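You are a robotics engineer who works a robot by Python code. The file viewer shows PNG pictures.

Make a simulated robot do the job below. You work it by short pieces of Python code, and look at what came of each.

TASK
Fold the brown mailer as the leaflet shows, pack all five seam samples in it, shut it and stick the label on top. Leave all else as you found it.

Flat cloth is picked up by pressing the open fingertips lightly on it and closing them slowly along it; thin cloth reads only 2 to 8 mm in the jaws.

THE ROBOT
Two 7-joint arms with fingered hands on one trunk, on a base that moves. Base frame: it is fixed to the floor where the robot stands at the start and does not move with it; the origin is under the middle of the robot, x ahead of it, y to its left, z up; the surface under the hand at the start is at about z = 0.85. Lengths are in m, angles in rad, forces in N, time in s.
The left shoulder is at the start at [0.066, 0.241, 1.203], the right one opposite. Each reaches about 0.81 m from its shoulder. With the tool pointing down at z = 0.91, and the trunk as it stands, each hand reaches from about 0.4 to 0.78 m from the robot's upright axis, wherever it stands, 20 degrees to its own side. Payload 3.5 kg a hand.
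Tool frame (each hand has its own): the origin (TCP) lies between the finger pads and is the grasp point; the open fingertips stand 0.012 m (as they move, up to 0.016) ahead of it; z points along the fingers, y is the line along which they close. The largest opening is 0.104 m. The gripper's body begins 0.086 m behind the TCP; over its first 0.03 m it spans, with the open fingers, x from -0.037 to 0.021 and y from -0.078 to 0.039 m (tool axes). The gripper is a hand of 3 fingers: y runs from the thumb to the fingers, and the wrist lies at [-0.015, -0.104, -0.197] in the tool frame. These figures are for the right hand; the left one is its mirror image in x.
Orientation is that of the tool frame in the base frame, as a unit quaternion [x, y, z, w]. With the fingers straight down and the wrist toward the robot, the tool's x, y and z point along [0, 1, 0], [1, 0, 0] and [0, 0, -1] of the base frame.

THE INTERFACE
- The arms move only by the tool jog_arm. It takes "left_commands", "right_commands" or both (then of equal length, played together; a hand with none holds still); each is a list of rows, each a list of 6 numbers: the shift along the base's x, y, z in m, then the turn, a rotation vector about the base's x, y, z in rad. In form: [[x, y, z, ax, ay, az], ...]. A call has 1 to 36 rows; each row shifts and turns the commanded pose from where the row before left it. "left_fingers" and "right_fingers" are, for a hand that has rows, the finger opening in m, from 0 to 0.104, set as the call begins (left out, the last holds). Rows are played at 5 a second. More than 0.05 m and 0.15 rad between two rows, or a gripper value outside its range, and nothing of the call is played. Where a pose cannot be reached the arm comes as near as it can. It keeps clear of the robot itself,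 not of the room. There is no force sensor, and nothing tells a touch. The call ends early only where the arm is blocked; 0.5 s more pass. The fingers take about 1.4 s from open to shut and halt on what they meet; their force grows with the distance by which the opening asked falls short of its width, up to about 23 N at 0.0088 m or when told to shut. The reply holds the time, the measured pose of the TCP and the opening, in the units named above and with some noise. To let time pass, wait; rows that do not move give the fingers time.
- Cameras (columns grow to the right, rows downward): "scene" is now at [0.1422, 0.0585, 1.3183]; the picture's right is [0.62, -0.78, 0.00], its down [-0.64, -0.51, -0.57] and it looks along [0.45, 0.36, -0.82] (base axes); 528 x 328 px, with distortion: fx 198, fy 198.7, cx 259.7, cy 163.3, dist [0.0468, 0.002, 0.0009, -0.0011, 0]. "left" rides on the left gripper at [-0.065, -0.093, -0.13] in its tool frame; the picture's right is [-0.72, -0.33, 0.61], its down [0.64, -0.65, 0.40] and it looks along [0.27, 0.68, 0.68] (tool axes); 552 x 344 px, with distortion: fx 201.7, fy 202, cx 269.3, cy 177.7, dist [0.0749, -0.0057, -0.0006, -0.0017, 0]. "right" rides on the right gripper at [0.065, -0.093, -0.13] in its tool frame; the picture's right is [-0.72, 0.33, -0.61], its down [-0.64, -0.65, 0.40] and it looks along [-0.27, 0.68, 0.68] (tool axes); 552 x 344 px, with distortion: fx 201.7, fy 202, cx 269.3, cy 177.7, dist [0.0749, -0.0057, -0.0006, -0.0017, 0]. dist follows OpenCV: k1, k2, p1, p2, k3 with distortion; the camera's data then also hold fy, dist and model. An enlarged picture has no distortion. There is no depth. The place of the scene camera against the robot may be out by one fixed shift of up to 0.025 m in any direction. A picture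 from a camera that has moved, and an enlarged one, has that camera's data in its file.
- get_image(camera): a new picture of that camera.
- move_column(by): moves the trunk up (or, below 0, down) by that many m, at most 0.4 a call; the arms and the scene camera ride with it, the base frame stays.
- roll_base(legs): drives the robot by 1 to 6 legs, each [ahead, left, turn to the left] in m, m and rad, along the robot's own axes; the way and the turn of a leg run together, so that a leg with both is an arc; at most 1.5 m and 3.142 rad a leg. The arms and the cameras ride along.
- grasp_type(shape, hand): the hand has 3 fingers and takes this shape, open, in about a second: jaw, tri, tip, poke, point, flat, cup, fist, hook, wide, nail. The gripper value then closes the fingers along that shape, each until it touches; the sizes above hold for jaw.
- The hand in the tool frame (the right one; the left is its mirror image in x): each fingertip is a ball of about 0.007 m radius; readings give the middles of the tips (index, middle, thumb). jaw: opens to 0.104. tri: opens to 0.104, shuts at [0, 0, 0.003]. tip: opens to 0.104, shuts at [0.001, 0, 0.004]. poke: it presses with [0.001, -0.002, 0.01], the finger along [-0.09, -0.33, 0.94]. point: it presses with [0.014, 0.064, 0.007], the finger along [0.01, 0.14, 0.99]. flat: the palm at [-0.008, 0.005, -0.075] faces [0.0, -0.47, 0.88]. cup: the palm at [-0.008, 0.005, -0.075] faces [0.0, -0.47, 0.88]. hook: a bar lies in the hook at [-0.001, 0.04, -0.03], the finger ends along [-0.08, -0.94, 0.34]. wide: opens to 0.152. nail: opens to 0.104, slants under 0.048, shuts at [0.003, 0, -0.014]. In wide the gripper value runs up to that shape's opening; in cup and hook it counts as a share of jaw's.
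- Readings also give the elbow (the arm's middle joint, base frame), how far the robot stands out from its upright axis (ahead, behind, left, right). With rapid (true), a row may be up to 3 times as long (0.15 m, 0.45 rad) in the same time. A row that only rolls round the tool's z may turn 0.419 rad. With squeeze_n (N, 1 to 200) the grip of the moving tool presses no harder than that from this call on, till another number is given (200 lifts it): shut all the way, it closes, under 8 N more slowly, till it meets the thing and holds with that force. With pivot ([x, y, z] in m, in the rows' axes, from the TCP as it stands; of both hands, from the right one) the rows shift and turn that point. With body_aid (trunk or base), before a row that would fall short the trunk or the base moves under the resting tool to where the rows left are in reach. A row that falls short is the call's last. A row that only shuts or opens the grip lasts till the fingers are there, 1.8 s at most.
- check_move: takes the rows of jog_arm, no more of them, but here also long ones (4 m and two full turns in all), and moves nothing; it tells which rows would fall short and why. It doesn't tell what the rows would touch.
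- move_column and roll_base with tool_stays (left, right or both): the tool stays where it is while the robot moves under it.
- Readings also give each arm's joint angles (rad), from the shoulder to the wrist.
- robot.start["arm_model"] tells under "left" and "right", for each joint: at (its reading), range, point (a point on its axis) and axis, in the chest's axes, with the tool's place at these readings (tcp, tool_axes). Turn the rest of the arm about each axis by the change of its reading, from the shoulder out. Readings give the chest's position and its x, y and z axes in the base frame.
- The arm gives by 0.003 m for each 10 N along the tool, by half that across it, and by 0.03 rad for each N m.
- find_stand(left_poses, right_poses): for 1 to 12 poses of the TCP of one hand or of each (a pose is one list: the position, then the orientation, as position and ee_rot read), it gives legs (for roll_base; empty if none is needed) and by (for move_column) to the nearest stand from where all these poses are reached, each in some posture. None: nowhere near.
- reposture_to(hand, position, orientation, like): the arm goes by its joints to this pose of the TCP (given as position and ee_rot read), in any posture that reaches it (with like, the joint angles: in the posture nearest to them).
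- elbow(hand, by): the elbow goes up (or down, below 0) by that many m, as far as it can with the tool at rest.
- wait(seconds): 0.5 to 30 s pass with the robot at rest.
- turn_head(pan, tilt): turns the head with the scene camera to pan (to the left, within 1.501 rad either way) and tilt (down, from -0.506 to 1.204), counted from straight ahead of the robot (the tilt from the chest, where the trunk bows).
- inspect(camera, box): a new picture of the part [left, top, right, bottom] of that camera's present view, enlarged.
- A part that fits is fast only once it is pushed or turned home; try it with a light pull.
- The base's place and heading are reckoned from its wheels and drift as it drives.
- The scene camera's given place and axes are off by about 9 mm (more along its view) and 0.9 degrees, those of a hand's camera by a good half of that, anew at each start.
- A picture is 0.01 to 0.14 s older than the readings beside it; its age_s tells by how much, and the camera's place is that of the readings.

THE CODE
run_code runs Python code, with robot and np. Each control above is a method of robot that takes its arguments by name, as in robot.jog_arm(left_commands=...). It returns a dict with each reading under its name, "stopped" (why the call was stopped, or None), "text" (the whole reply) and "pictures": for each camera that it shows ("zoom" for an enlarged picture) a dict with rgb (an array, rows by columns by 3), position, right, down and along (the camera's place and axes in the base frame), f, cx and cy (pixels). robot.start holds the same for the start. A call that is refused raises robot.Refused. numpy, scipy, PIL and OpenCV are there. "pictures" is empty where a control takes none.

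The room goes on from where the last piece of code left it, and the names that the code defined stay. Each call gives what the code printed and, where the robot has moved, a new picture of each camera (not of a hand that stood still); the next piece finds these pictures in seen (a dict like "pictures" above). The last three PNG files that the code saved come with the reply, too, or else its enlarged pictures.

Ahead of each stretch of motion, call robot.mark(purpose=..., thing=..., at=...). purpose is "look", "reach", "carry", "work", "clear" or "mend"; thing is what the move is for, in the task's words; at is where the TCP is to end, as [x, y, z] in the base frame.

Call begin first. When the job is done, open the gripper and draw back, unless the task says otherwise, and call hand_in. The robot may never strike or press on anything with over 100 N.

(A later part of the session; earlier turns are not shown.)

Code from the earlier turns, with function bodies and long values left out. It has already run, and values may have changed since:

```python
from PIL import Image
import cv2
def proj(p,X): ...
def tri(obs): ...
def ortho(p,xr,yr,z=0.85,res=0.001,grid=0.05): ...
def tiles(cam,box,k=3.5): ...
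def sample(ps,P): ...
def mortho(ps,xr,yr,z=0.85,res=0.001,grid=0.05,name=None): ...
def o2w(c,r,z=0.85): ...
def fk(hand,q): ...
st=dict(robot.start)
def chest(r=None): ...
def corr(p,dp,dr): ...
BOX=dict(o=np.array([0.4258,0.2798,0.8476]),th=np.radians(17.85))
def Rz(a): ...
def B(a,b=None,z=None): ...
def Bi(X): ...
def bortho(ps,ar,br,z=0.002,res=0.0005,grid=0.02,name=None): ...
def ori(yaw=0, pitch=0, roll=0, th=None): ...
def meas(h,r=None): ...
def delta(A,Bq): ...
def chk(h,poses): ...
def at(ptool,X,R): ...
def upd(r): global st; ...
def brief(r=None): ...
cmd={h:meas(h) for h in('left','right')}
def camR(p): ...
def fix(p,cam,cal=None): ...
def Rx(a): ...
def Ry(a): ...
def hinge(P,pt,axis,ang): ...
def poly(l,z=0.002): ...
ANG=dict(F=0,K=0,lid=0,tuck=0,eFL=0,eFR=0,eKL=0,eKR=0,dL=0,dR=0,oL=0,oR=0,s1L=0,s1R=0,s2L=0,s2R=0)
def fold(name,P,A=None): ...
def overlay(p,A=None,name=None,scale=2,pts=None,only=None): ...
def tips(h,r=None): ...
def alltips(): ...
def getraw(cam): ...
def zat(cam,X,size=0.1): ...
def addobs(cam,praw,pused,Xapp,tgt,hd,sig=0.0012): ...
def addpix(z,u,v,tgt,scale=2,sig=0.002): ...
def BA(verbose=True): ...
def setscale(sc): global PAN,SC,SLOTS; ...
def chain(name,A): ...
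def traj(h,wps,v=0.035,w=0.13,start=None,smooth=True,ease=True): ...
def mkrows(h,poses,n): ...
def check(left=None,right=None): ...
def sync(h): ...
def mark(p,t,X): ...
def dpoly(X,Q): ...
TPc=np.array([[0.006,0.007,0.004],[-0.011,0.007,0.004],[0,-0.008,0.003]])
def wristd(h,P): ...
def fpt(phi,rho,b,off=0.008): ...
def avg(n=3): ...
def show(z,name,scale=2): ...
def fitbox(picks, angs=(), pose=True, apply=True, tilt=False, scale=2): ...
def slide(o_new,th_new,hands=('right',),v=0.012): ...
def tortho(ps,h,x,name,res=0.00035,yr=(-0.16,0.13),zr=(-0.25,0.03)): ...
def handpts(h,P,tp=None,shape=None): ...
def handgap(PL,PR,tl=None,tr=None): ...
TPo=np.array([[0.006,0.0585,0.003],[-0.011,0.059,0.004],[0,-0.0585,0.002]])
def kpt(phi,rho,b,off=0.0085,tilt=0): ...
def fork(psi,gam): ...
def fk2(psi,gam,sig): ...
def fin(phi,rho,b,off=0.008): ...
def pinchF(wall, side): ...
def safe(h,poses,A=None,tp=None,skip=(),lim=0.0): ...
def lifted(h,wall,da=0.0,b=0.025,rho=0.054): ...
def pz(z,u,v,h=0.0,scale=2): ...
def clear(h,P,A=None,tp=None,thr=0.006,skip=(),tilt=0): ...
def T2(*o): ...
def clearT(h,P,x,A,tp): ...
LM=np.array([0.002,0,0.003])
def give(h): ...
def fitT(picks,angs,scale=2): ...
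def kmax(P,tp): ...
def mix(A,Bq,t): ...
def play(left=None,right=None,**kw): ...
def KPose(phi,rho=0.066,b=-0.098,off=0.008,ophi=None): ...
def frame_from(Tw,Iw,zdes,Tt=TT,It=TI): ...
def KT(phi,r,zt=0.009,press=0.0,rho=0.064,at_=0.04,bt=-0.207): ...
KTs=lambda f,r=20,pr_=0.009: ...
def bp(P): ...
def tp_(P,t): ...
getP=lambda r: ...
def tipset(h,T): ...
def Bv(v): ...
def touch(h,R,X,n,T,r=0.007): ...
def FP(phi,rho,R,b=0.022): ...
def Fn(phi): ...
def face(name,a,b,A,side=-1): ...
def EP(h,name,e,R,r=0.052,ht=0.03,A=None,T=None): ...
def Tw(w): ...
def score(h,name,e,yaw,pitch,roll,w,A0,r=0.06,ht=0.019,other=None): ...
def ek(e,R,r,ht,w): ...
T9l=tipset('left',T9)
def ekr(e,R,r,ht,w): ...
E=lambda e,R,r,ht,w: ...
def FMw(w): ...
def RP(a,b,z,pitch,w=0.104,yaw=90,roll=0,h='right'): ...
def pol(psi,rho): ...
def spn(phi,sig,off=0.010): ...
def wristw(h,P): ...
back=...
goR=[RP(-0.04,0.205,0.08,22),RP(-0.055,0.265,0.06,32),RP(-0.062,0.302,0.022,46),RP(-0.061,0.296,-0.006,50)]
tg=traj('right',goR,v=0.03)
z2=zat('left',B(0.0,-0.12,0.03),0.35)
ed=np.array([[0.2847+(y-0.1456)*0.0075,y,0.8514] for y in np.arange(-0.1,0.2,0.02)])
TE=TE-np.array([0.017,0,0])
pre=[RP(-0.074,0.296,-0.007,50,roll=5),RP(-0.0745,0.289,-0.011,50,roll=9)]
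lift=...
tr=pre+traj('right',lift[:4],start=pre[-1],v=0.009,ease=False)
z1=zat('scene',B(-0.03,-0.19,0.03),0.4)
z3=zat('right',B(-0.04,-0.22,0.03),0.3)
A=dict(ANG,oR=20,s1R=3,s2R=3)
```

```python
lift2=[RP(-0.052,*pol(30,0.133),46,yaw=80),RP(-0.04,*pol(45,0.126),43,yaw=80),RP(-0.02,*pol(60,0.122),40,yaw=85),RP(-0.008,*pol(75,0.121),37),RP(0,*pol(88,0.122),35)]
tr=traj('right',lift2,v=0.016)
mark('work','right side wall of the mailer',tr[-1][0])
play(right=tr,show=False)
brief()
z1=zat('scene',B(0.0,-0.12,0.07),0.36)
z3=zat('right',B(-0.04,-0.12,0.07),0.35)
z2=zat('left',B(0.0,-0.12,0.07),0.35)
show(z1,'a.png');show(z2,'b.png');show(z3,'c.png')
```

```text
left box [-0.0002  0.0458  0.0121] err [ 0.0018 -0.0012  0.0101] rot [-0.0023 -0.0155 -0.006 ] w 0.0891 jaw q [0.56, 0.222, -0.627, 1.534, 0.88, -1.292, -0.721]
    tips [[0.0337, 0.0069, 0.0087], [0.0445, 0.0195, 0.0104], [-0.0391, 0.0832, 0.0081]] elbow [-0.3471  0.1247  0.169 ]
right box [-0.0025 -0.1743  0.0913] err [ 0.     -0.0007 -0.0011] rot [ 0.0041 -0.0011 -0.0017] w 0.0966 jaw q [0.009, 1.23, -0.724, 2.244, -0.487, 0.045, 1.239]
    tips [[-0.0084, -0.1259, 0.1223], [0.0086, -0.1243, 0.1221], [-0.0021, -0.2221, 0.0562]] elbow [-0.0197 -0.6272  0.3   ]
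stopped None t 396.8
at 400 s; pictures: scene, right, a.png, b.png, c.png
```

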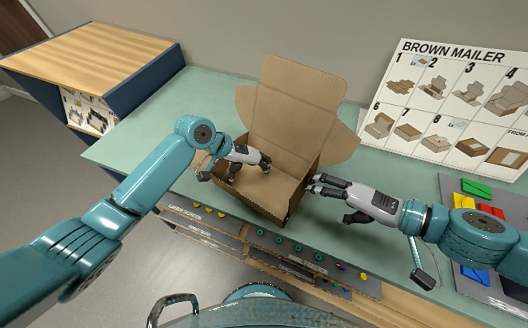

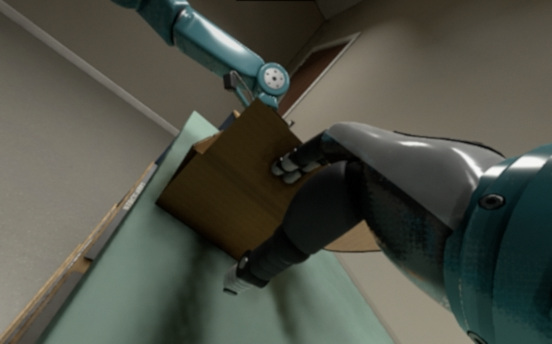

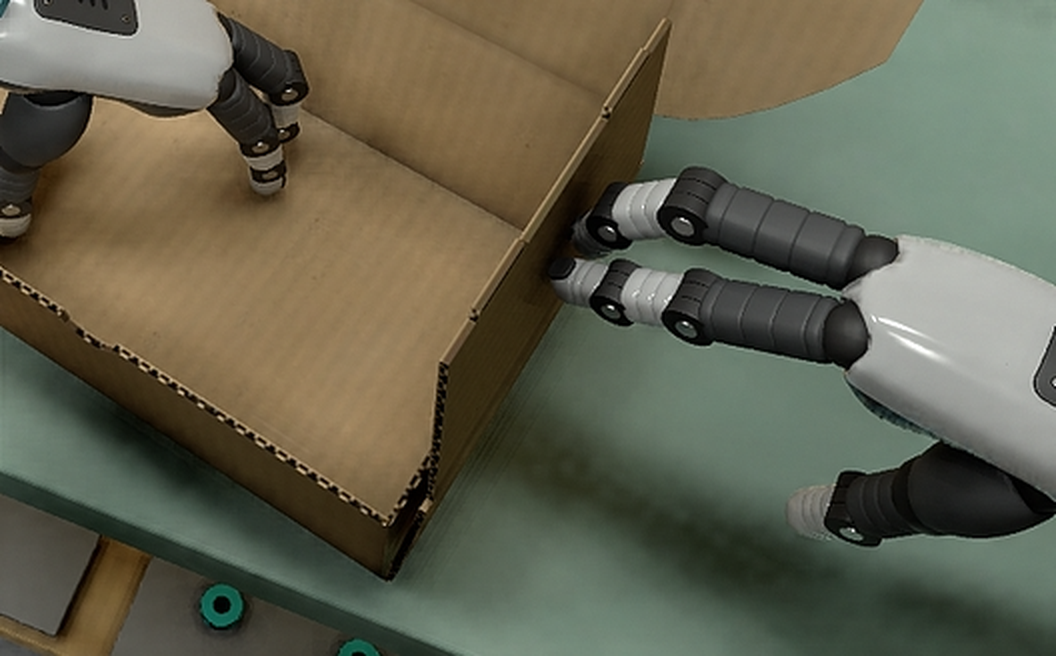

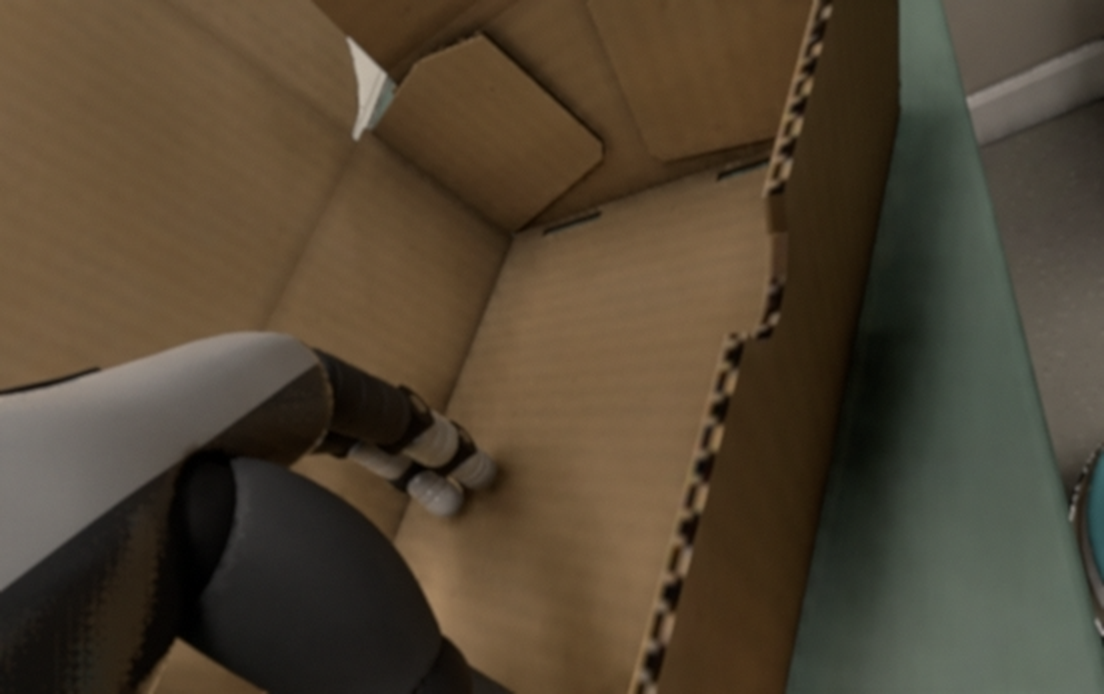

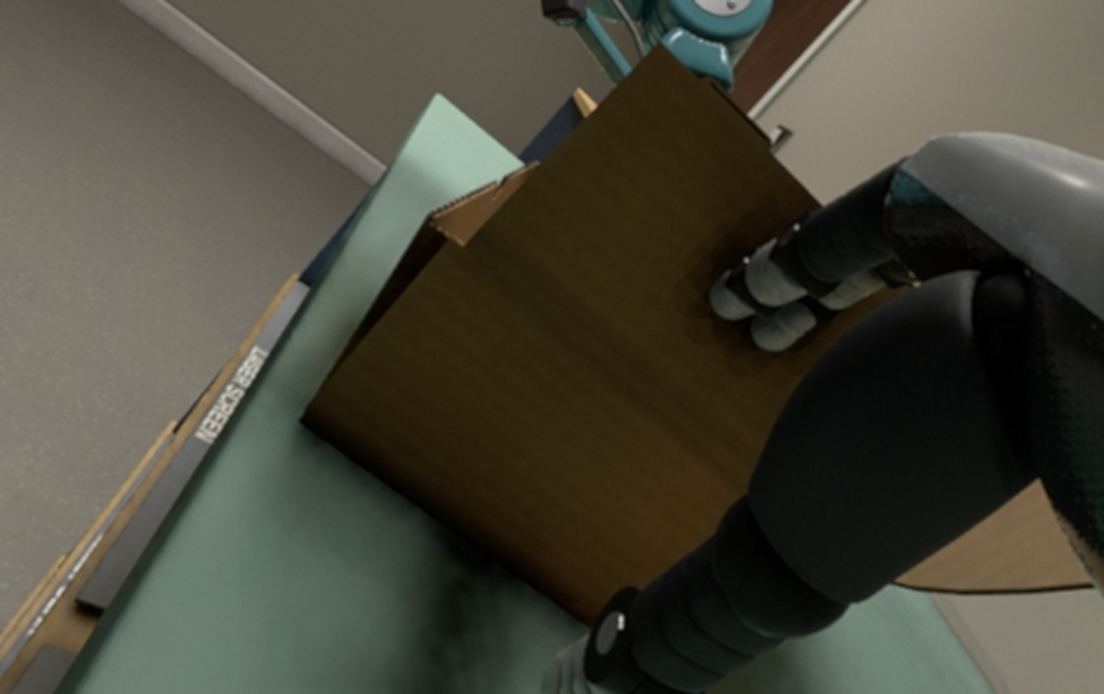

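```python
pA=[RP(0,*spn(25,0.050),33),RP(0,*spn(50,0.054),29),RP(0,*spn(74,0.057),25)]
pB=[RP(0,*spn(84,0.054),23,w=0.08),RP(0,*spn(92,0.056),21,w=0.066),RP(0,*spn(102,0.058),18,w=0.066),RP(0,*spn(112,0.060),12,w=0.066),RP(0,*spn(122,0.062,0.009),5,w=0.066)]
for p,w,f in zip(pA+pB,[.104]*3+[.08]+[.066]*4,[25,50,74,84,92,102,112,122]):
    W=Bi(p[0]+(p[1]@Tw(w).T).T); print(f,bp(p)[0],W[0,1:].round(3),W[2,1:].round(3),round(wristd('right',p),3),clear('right',p,dict(ANG,oR=90,s1R=f/2,s2R=f/2),tp=Tw(w),thr=0.005),handgap(cmd['left'],p,T9l,Tw(w)))
tA=traj('right',pA,v=0.014)
mark('work','right side wall of the mailer',pB[-1][0])
play(right=tA,show=False)
z2=zat('left',B(0.0,-0.09,0.06),0.3); z3=zat('right',B(-0.04,-0.1,0.07),0.3); z1=zat('scene',B(0.0,-0.09,0.07),0.3)
A=dict(ANG,oR=90,s1R=37,s2R=37,K=76)
overlay(z1,A=A,name='a.png');overlay(z2,A=A,name='b.png');overlay(z3,A=A,name='c.png',only=['iR','oR'])
brief()
```

```text
25 [-0.0025, -0.1556, 0.1008] [-0.104  0.13 ] [-0.204  0.066] 0.296 {} (0.131, 'finger', 'finger')
50 [-0.0025, -0.1346, 0.0973] [-0.081  0.122] [-0.185  0.066] 0.296 {} (0.107, 'finger', 'finger')
74 [-0.0025, -0.1191, 0.084] [-0.064  0.105] [-0.172  0.057] 0.304 {} (0.084, 'finger', 'finger')
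84 [-0.0025, -0.1082, 0.0809] [-0.063  0.096] [-0.151  0.06 ] 0.308 {} (0.076, 'finger', 'finger')
92 [-0.0025, -0.0985, 0.0774] [-0.06   0.088] [-0.135  0.061] 0.313 {} (0.068, 'finger', 'finger')
102 [-0.0025, -0.0965, 0.0692] [-0.057  0.078] [-0.134  0.054] 0.317 {} (0.062, 'finger', 'finger')
112 [-0.0025, -0.0966, 0.0624] [-0.057  0.067] [-0.136  0.052] 0.32 {} (0.057, 'finger', 'finger')
122 [-0.0025, -0.0988, 0.0553] [-0.059  0.055] [-0.139  0.049] 0.326 {} (0.056, 'finger', 'finger')
left box [-0.0002  0.0458  0.0121] err [ 0.0018 -0.0012  0.0101] rot [-0.0023 -0.0155 -0.006 ] w 0.0891 jaw q [0.56, 0.222, -0.627, 1.534, 0.88, -1.29, -0.723]
    tips [[0.0337, 0.0069, 0.0087], [0.0445, 0.0195, 0.0104], [-0.0391, 0.0832, 0.0081]] elbow [-0.3471  0.1247  0.169 ]
right box [-0.002  -0.1218  0.0856] err [ 0.0005 -0.0026  0.0016] rot [ 0.0053 -0.0047 -0.0004] w 0.0967 jaw q [1.054, 1.124, -1.733, 2.255, -0.145, -0.304, 1.155]
    tips [[-0.0081, -0.0688, 0.1078], [0.0089, -0.0654, 0.1087], [-0.0015, -0.1749, 0.0593]] elbow [ 0.0641 -0.5526  0.3315]
stopped None t 402.7
at 406 s; pictures: scene, right, a.png, b.png, c.png
```

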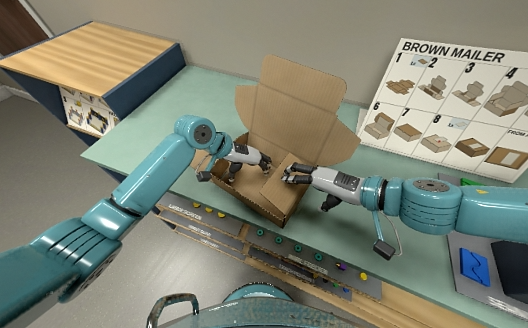

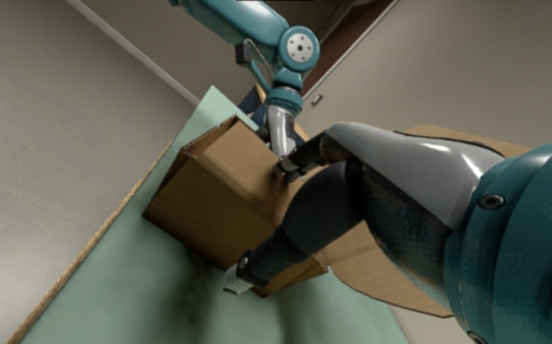

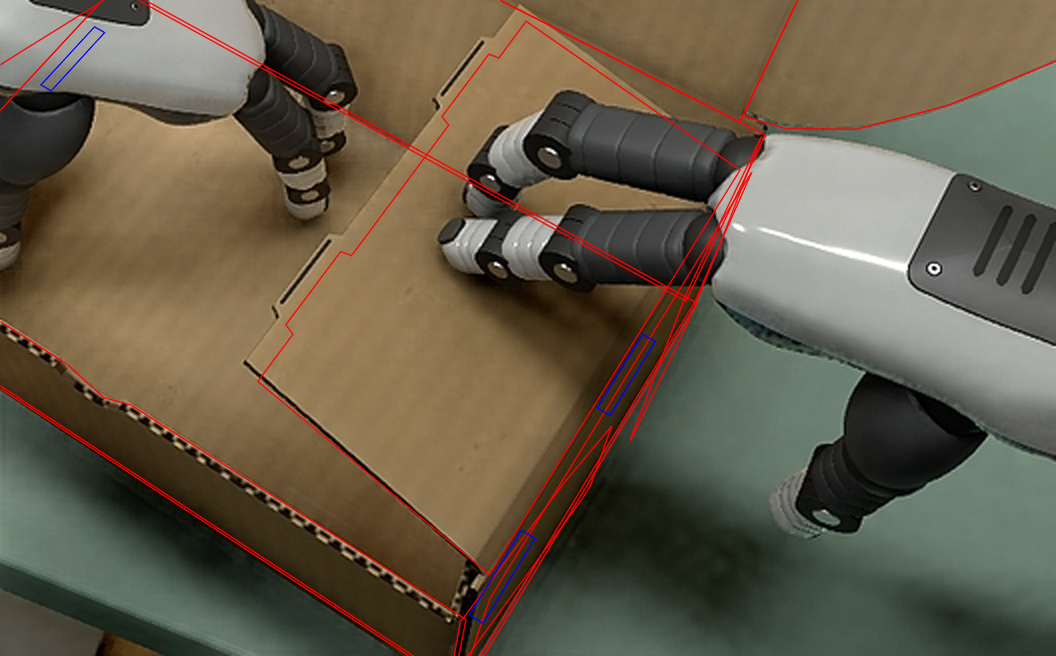

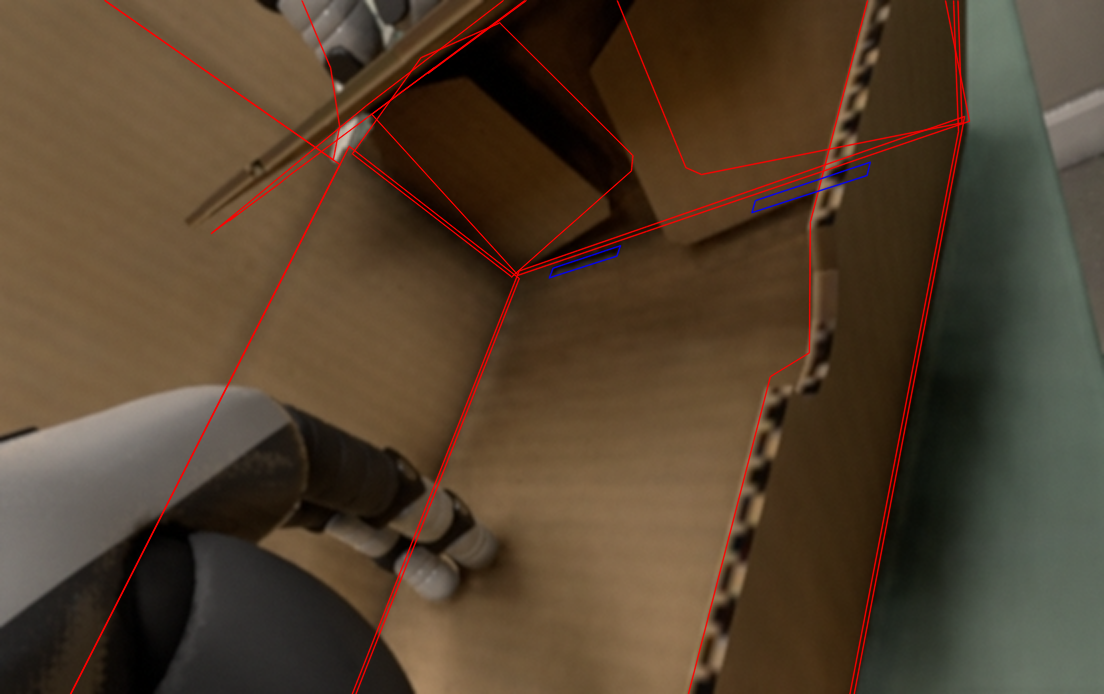

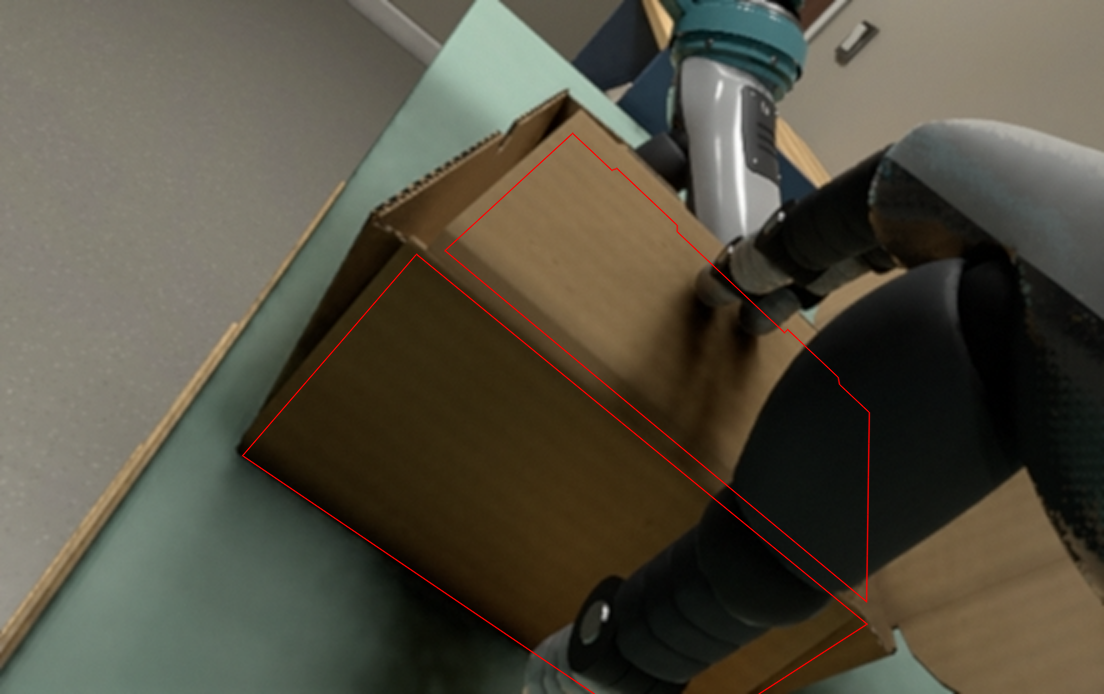

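```python
mark('work','right side wall of the mailer',pB[-1][0])
play(right=pB,rf=0.066,show=False)
z2=zat('left',B(0.0,-0.09,0.05),0.3); z3=zat('right',B(-0.05,-0.1,0.06),0.25); z1=zat('scene',B(0.0,-0.09,0.05),0.3)
A=dict(ANG,oR=85,s1R=62,s2R=62,K=78)
overlay(z1,A=A,name='a.png',only=['iR','oR','base']);show(z2,'b.png');overlay(z3,A=A,name='c.png',only=['iR','oR'])
brief()
```

```text
left box [-0.0022  0.0465  0.0125] err [-0.0002 -0.0005  0.0105] rot [-0.0013 -0.0172 -0.0041] w 0.0896 jaw q [0.56, 0.22, -0.628, 1.531, 0.878, -1.288, -0.723]
    tips [[0.0317, 0.0076, 0.0091], [0.0425, 0.0202, 0.0108], [-0.0412, 0.0837, 0.0085]] elbow [-0.3471  0.1247  0.169 ]
right box [-0.0016 -0.095   0.0764] err [0.0009 0.0038 0.0211] rot [ 0.068  -0.0149  0.0073] w 0.0636 jaw q [1.482, 0.85, -2.035, 2.201, 0.4, -0.555, 0.97]
    tips [[-0.0078, -0.0522, 0.0799], [0.0089, -0.0546, 0.0814], [-0.0018, -0.1326, 0.0682]] elbow [ 0.111  -0.4628  0.3759]
stopped None t 408.5
at 409 s; pictures: scene, right, a.png, b.png, c.png
```

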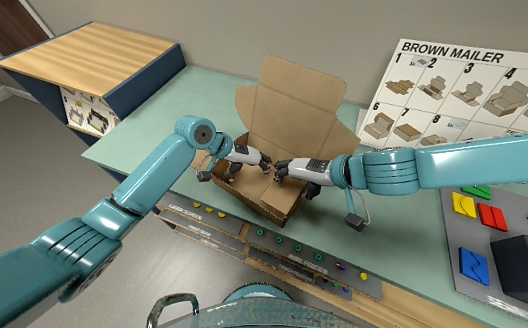

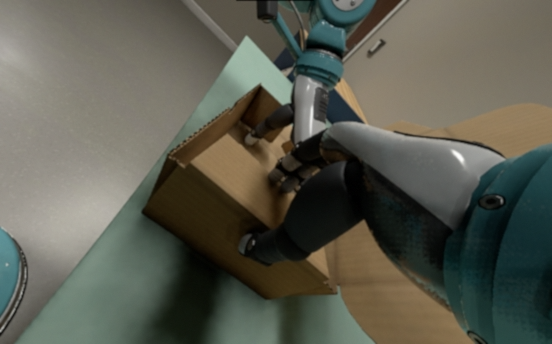

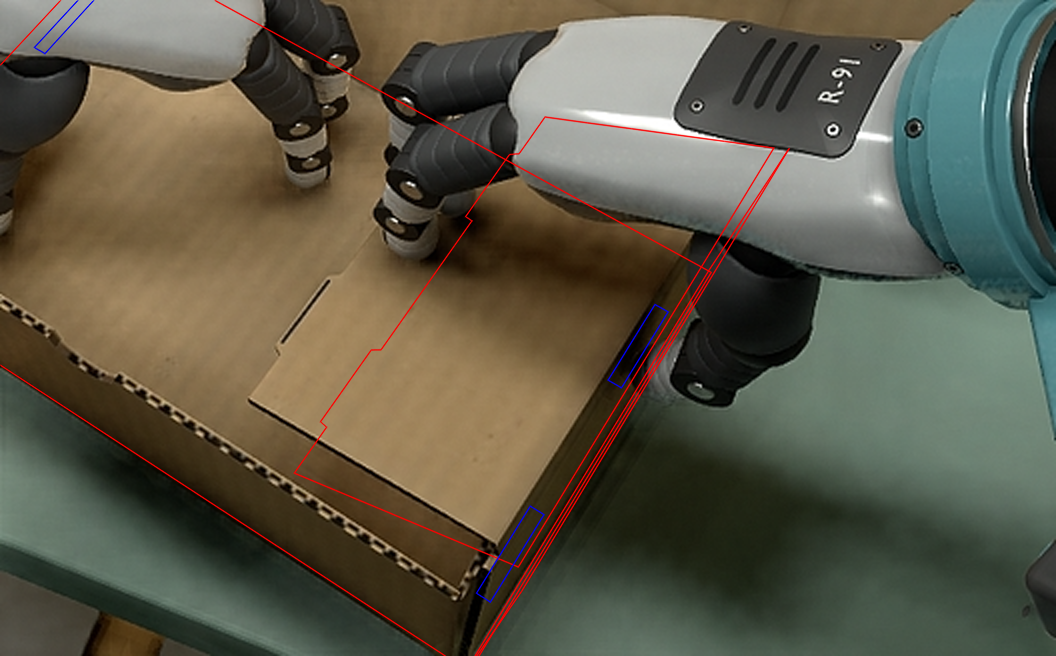

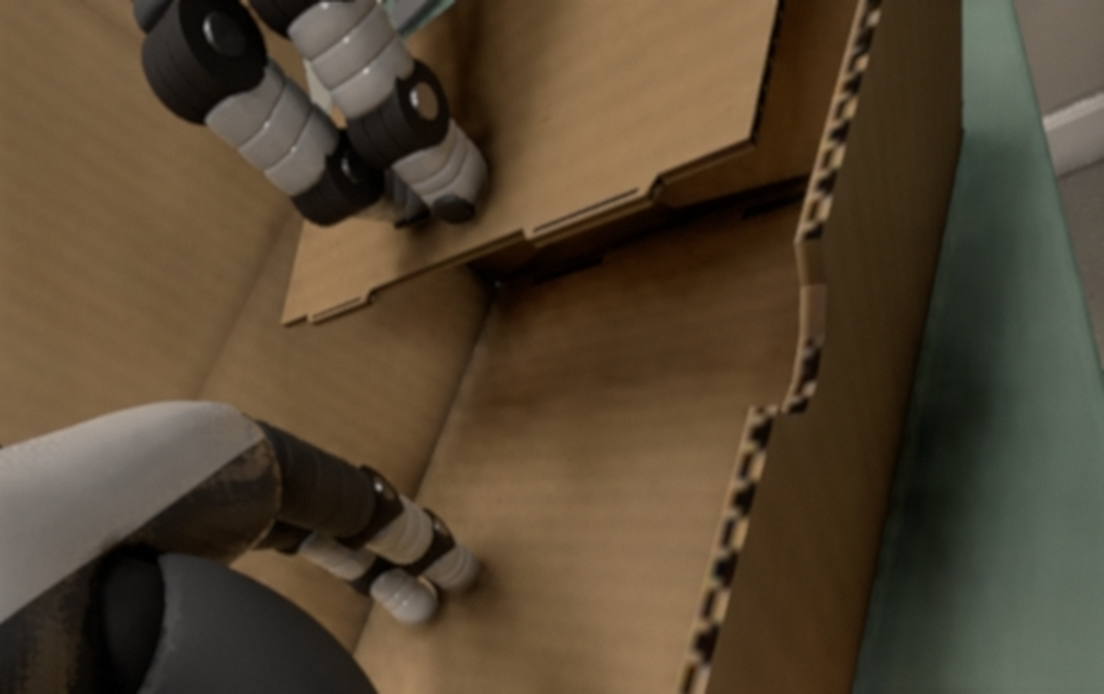

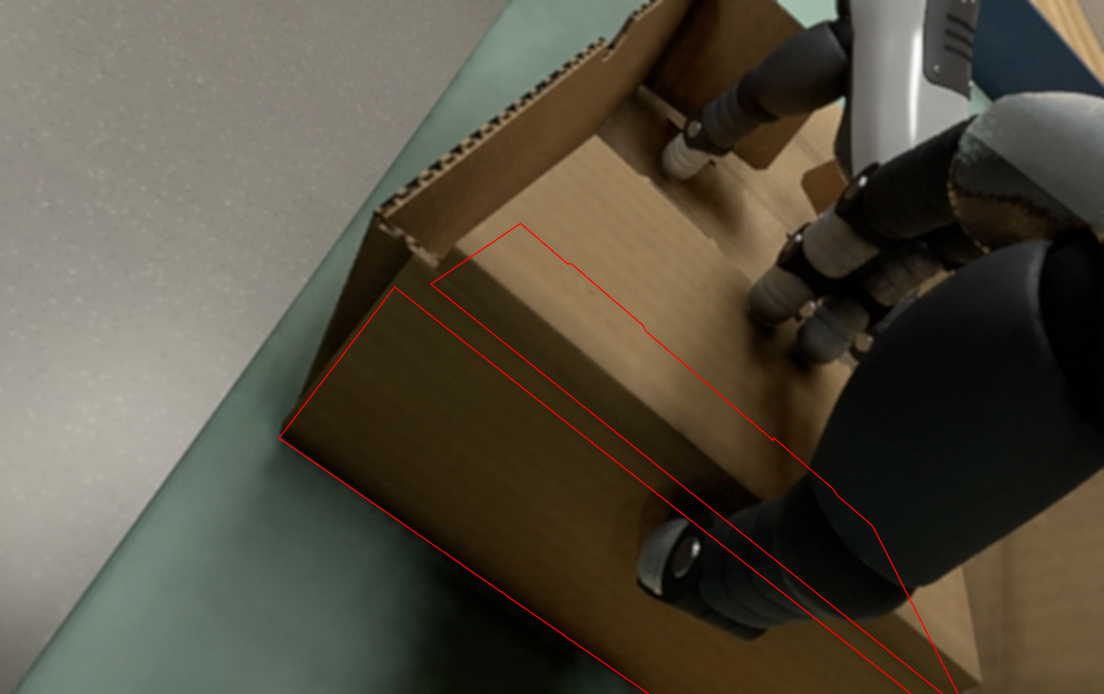

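```python
za=zat('scene',B(-0.07,-0.11,0.07),0.11); show(za,'a.png')
zb=zat('right',B(-0.07,-0.115,0.075),0.08); show(zb,'b.png')
zc=zat('left',B(0.0,-0.11,0.03),0.2)
im=np.clip((zc['rgb']/255.)**0.55*255*1.1,0,255).astype(np.uint8); Image.fromarray(cv2.resize(im,None,fx=2,fy=2,interpolation=cv2.INTER_CUBIC)).save('c.png')
```

```text
at 409 s; pictures: a.png, b.png, c.png
```

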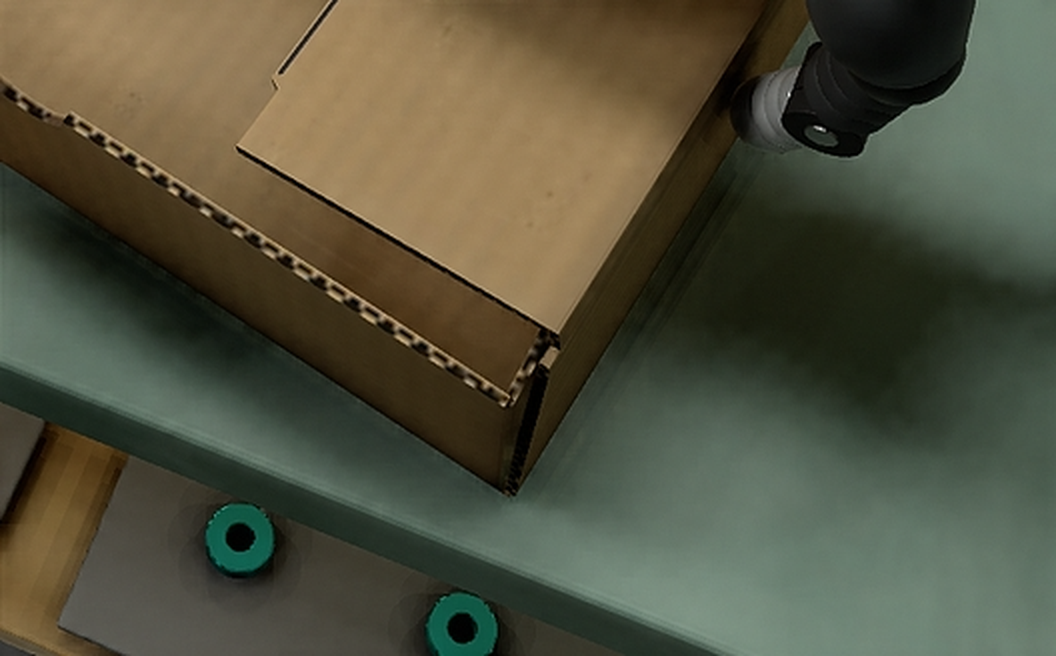

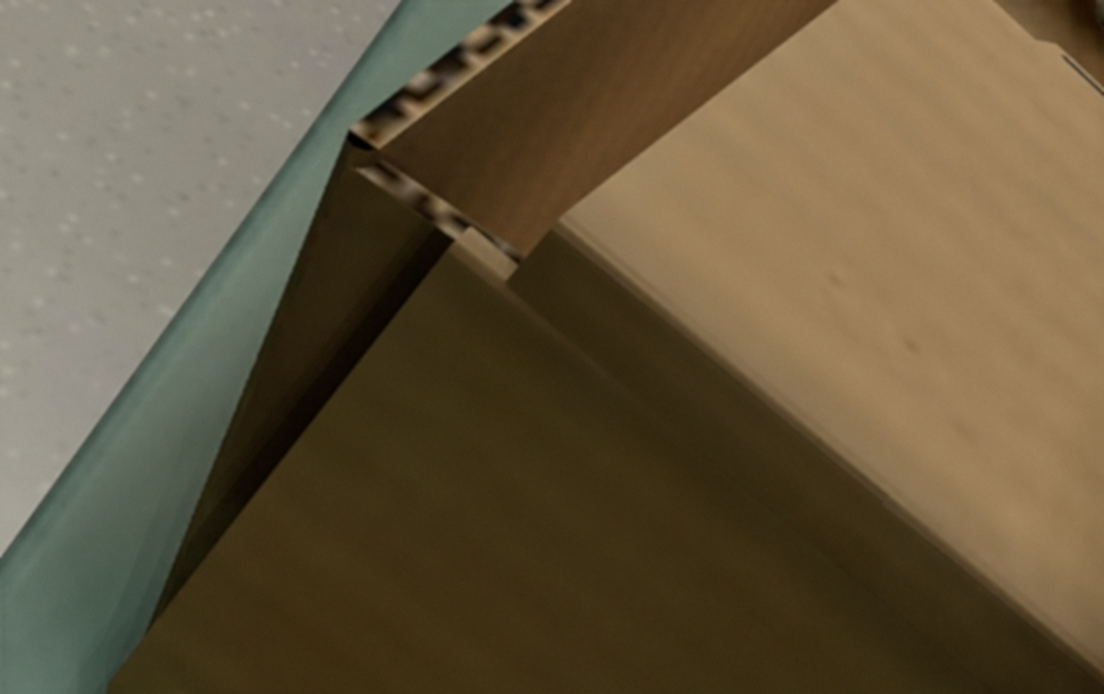

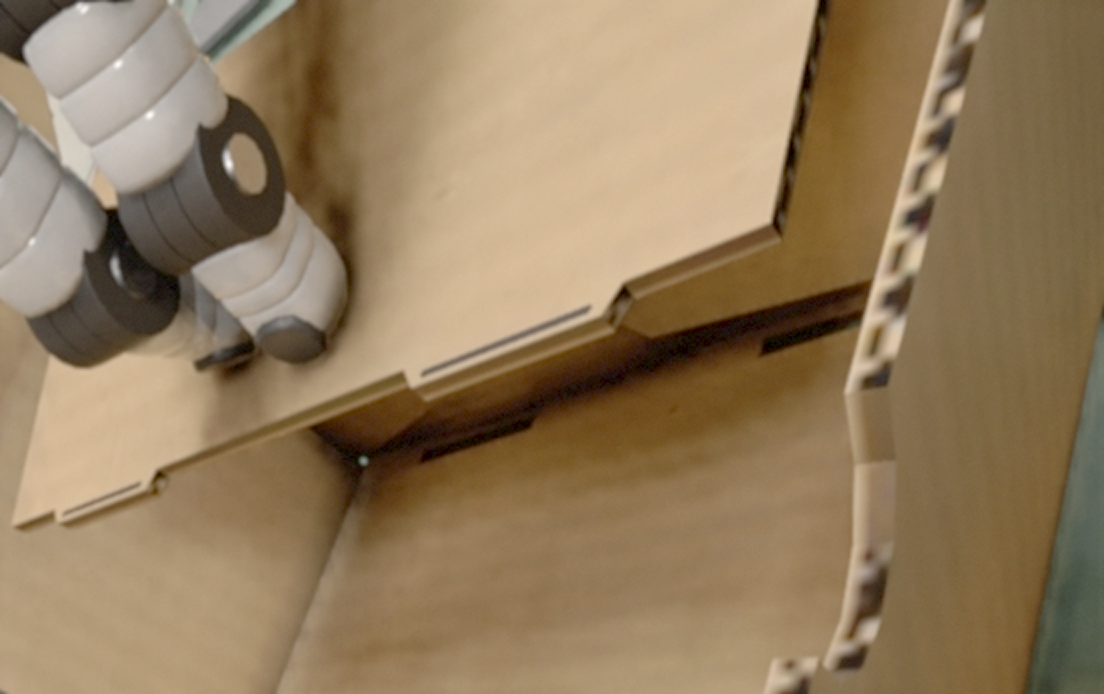

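```python
Pe=RP(0,0.057,0.079,13,w=0.066)
print(bp(Pe),Bi(Pe[0]+(Pe[1]@Tw(0.066).T).T).round(4))
mark('mend','right side wall of the mailer',Pe[0])
play(right=[mix(cmd['right'],Pe,t) for t in (0.4,0.8,1.0)],show=False)
brief()
z1=zat('scene',B(0.03,0.0,0.08),0.55)
z3=zat('right',B(0.0,0.0,0.06),0.45)
A=dict(ANG,oR=90,s1R=10,s2R=85,F=81)
overlay(z1,A=A,name='a.png');overlay(z3,A=A,name='c.png')
```

```text
([-0.0025, -0.0969, 0.0739], [0.0, 0.97, 0.22], [0.0, 0.22, -0.97]) [[-0.0085 -0.057   0.079 ]
 [ 0.0085 -0.057   0.079 ]
 [-0.0025 -0.1358  0.0624]]
left box [-0.0017  0.0467  0.0125] err [ 0.0003 -0.0003  0.0105] rot [-0.0023 -0.0155 -0.0041] w 0.089 jaw q [0.56, 0.222, -0.627, 1.534, 0.88, -1.292, -0.721]
    tips [[0.0322, 0.0078, 0.0091], [0.043, 0.0204, 0.0108], [-0.0408, 0.0839, 0.0085]] elbow [-0.3471  0.1247  0.169 ]
right box [-0.0028 -0.098   0.0797] err [-0.0003 -0.0011  0.0058] rot [ 0.0123 -0.0057 -0.0017] w 0.0657 jaw q [1.381, 0.927, -1.967, 2.225, 0.265, -0.504, 1.004]
    tips [[-0.0087, -0.0604, 0.0843], [0.0087, -0.0563, 0.0827], [-0.003, -0.1372, 0.0674]] elbow [ 0.101  -0.4858  0.3551]
stopped None t 409.7
at 410 s; pictures: scene, right, a.png, c.png
```

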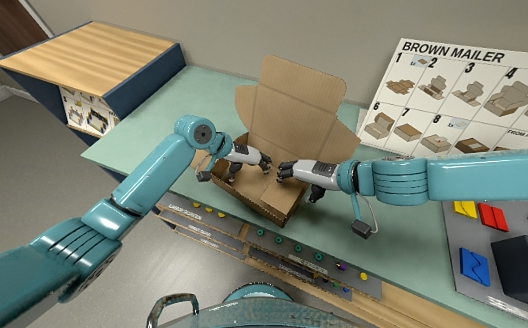

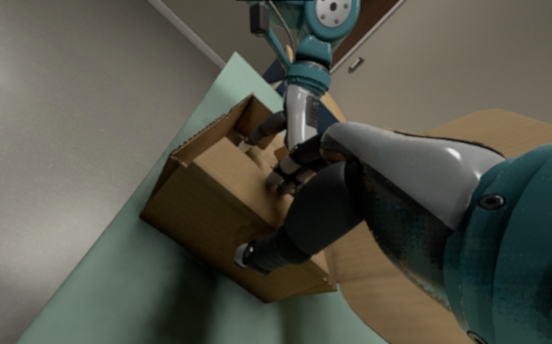

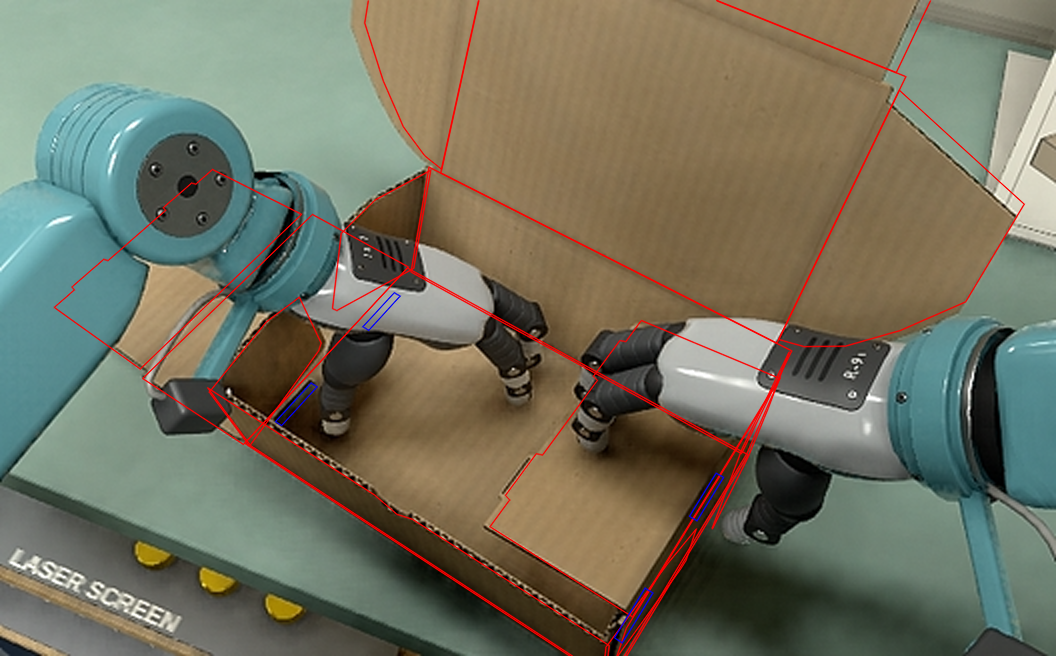

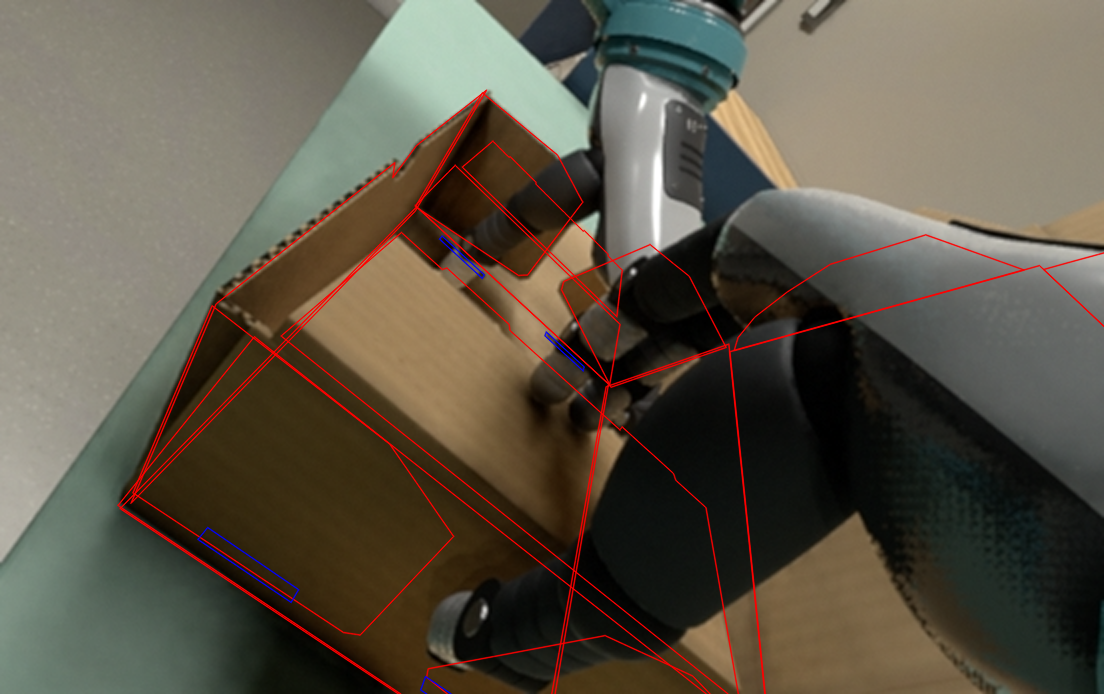

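```python
ANG.update(K=73,lid=-1,F=81,oR=90,s1R=10,s2R=85,eFR=91,eKR=93)
def earpt(K,h=0.05,r=0.053,e=None):
    A=dict(ANG,K=K); 
    if e is not None: A['eKL']=e
    return B(fold('eKL',np.array([[0.0766+h,0.1152+r,0.001]]),A)[0])
T3=Tw(0.03);T3l=tipset('left',T3)
R1=ori(-90,0,10); R2=ori(-90,0,22)
Pp=at(LM,earpt(73),R1); Pq=at(LM,earpt(88.5),R2)
print(bp(Pp),bp(Pq),wristd('left',Pp),wristd('left',Pq))
print(clear('left',Pp,ANG,tp=T3l,thr=0.012),clear('left',Pq,dict(ANG,K=88.5),tp=tipset('left',TPc),thr=0.012))
up=-R1[:,2]
goL=[(B(-0.002,0.047,0.04),cmd['left'][1]),(B(0.004,0.06,0.098),ori(-55,0,3)),(B(0.022,0.105,0.115),ori(-82,0,8)),(Pp[0]+up*0.03,R1),Pp]
tl=traj('left',goL,v=0.028)
for p in tl: print(bp(p)[0],round(wristd('left',p),3),clear('left',p,ANG,tp=T3l,thr=0.006),handgap(p,cmd['right'],T3l,Tw(0.066))[0])
print(clear('right',cmd['right'],dict(ANG,K=90),tp=Tw(0.066),thr=0.03))
check(left=tl+[Pq])
```

```text
([0.0384, 0.1211, 0.0668], [0.0, -1.0, 0.0], [0.17, 0.0, -0.98]) ([0.0223, 0.1211, 0.0543], [0.0, -1.0, 0.0], [0.37, 0.0, -0.93]) 0.5488543867679481 0.5080937766583885
{} {'thumb/eKL': 0.003, 'finger/eKL': 0.004}
[-0.002, 0.047, 0.0152] 0.457 {} 0.059
[-0.002, 0.047, 0.0413] 0.446 {} 0.057
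[-0.0002, 0.0508, 0.0714] 0.443 {} 0.057
[0.0032, 0.0582, 0.0954] 0.446 {} 0.062
[0.0066, 0.0666, 0.1036] 0.457 {} 0.069
[0.0104, 0.0775, 0.1094] 0.471 {} 0.08
[0.0151, 0.09, 0.1133] 0.487 {} 0.093
[0.0209, 0.1028, 0.115] 0.504 {} 0.106
[0.0302, 0.1183, 0.1038] 0.529 {} 0.12
[0.0369, 0.1219, 0.0812] 0.544 {} 0.124
[0.0384, 0.1211, 0.0668] 0.549 {} 0.124
{'thumb/eFR': 0.022, 'thumb/eKR': 0.025, 'thumb/oR': 0.015, 'thumb/iR': 0.018, 'finger/iR': 0.006}
left: every row is in reach
at 410 s; pictures: scene
```

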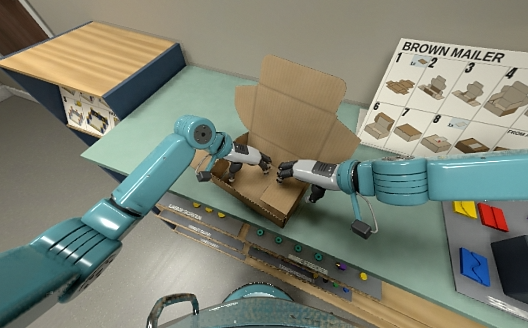

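```python
mark('mend','back left ear of the mailer, to stand the back wall upright',Pp[0])
play(left=tl,lf=0.03,show=False)
brief()
z1=zat('scene',B(0.02,0.05,0.06),0.45)
z2=zat('left',B(0.03,0.11,0.06),0.2)
overlay(z1,name='a.png');overlay(z2,name='b.png')
```

```text
left box [0.0363 0.1211 0.0689] err [-0.0021 -0.      0.0021] rot [-0.0001  0.0009 -0.0003] w 0.0305 jaw q [1.026, 0.162, -0.716, 0.906, 1.316, -1.595, -1.759]
    tips [[0.0315, 0.0996, 0.0641], [0.0484, 0.0987, 0.0673], [0.0371, 0.1437, 0.0665]] elbow [-0.2531  0.1607  0.2656]
right box [-0.0016 -0.0978  0.0783] err [ 0.0009 -0.0009  0.0044] rot [ 0.0104 -0.0067  0.0042] w 0.0657 jaw q [1.377, 0.92, -1.97, 2.215, 0.265, -0.499, 1.0]
    tips [[-0.0083, -0.0578, 0.0831], [0.0088, -0.0575, 0.0839], [-0.0016, -0.137, 0.066]] elbow [ 0.1019 -0.4864  0.3573]
stopped None t 412.4
at 412 s; pictures: scene, left, a.png, b.png
```

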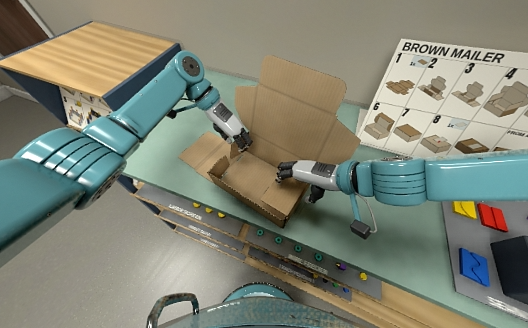

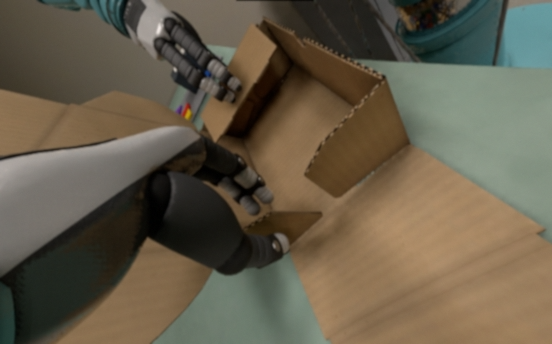

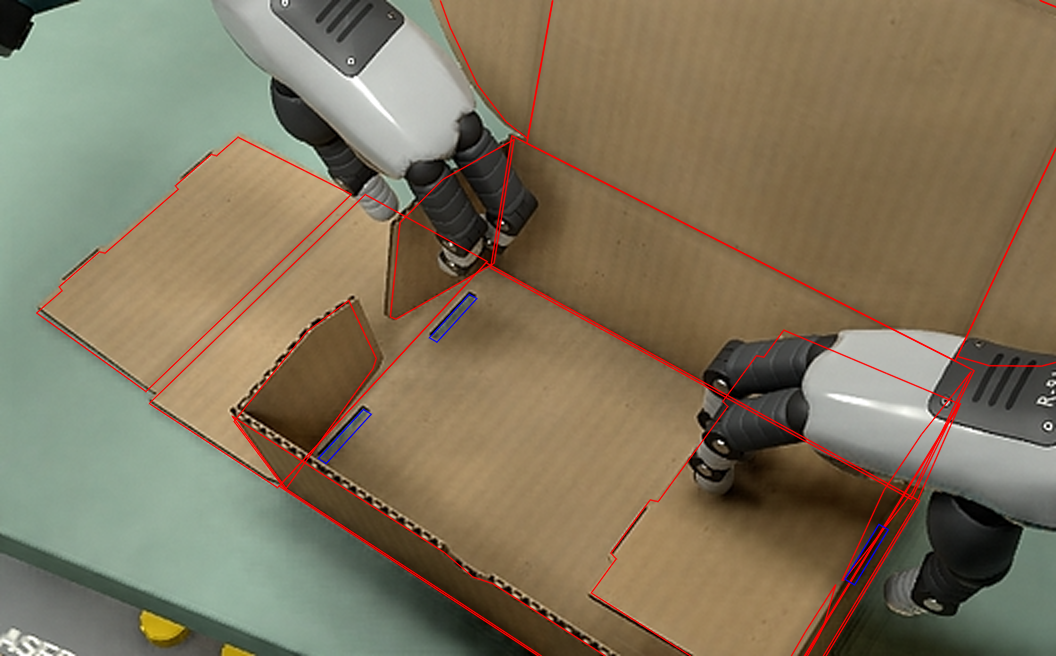

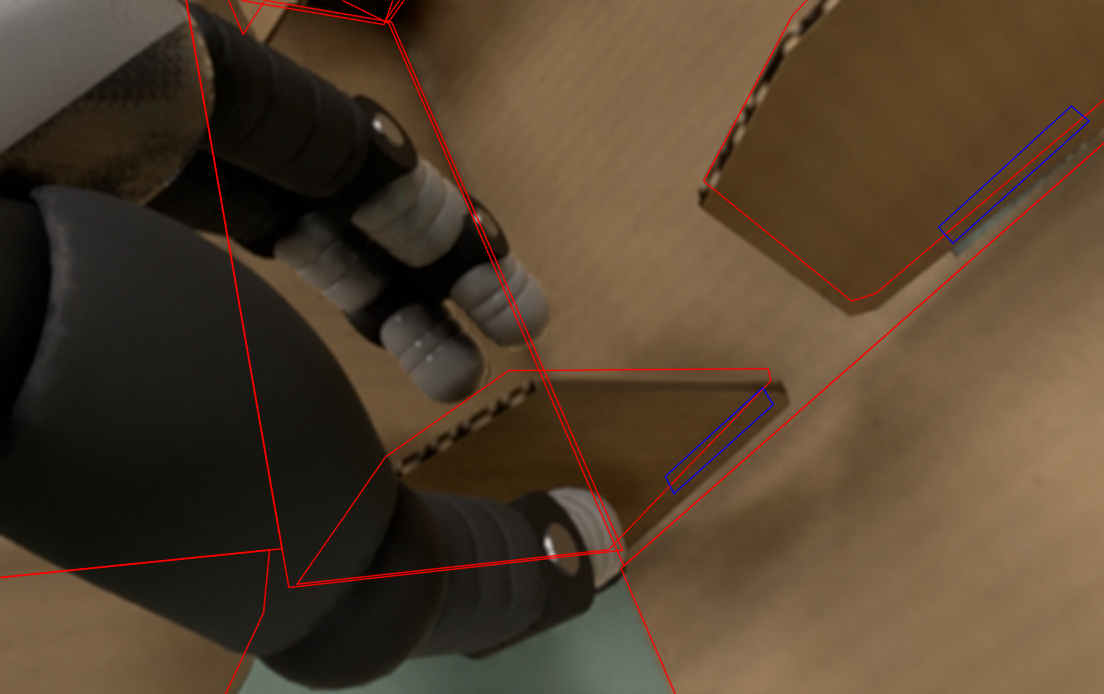

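```python
Pe2=RP(0,0.060,0.091,19,w=0.066)
print(Bi(Pe2[0]+(Pe2[1]@Tw(0.066).T).T).round(4))
mark('work','back wall of the mailer, by its left ear',Pq[0])
play(left=[Pp]*3,right=[mix(cmd['right'],Pe2,t) for t in (0.4,0.8,1.0)],lf=0.0,show=False)
arc=[at(LM,earpt(K),ori(-90,0,10+12*(K-73)/15.5)) for K in (75,78.5,82,85.5,88,89)]
play(left=arc,show=False)
brief()
z1=zat('scene',B(0.02,-0.02,0.07),0.55)
z2=zat('left',B(0.02,-0.1,0.05),0.3)
A=dict(ANG,K=88,s1R=15,s2R=72)
overlay(z1,A=A,name='a.png');show(z2,'b.png')
```

```text
[[-0.0085 -0.06    0.091 ]
 [ 0.0085 -0.06    0.091 ]
 [-0.0025 -0.1366  0.0662]]
left box [0.0214 0.1216 0.0574] err [-0.0005  0.0004  0.0035] rot [-0.0006  0.001  -0.0023] w 0.0002 jaw q [0.822, 0.305, -0.648, 1.237, 1.328, -1.461, -1.812]
    tips [[0.0188, 0.1199, 0.0523], [0.0346, 0.1178, 0.0586], [0.0227, 0.1317, 0.0564]] elbow [-0.316   0.1744  0.2227]
right box [-0.0014 -0.1003  0.0827] err [ 0.0011 -0.0012  0.0009] rot [-0.0032 -0.0032  0.0029] w 0.0663 jaw q [1.26, 0.995, -1.881, 2.229, 0.117, -0.431, 1.044]
    tips [[-0.008, -0.0609, 0.0912], [0.009, -0.0602, 0.0927], [-0.0014, -0.1383, 0.0669]] elbow [ 0.0861 -0.5098  0.3454]
stopped None t 415.2
at 415 s; pictures: scene, right, left, a.png, b.png
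```

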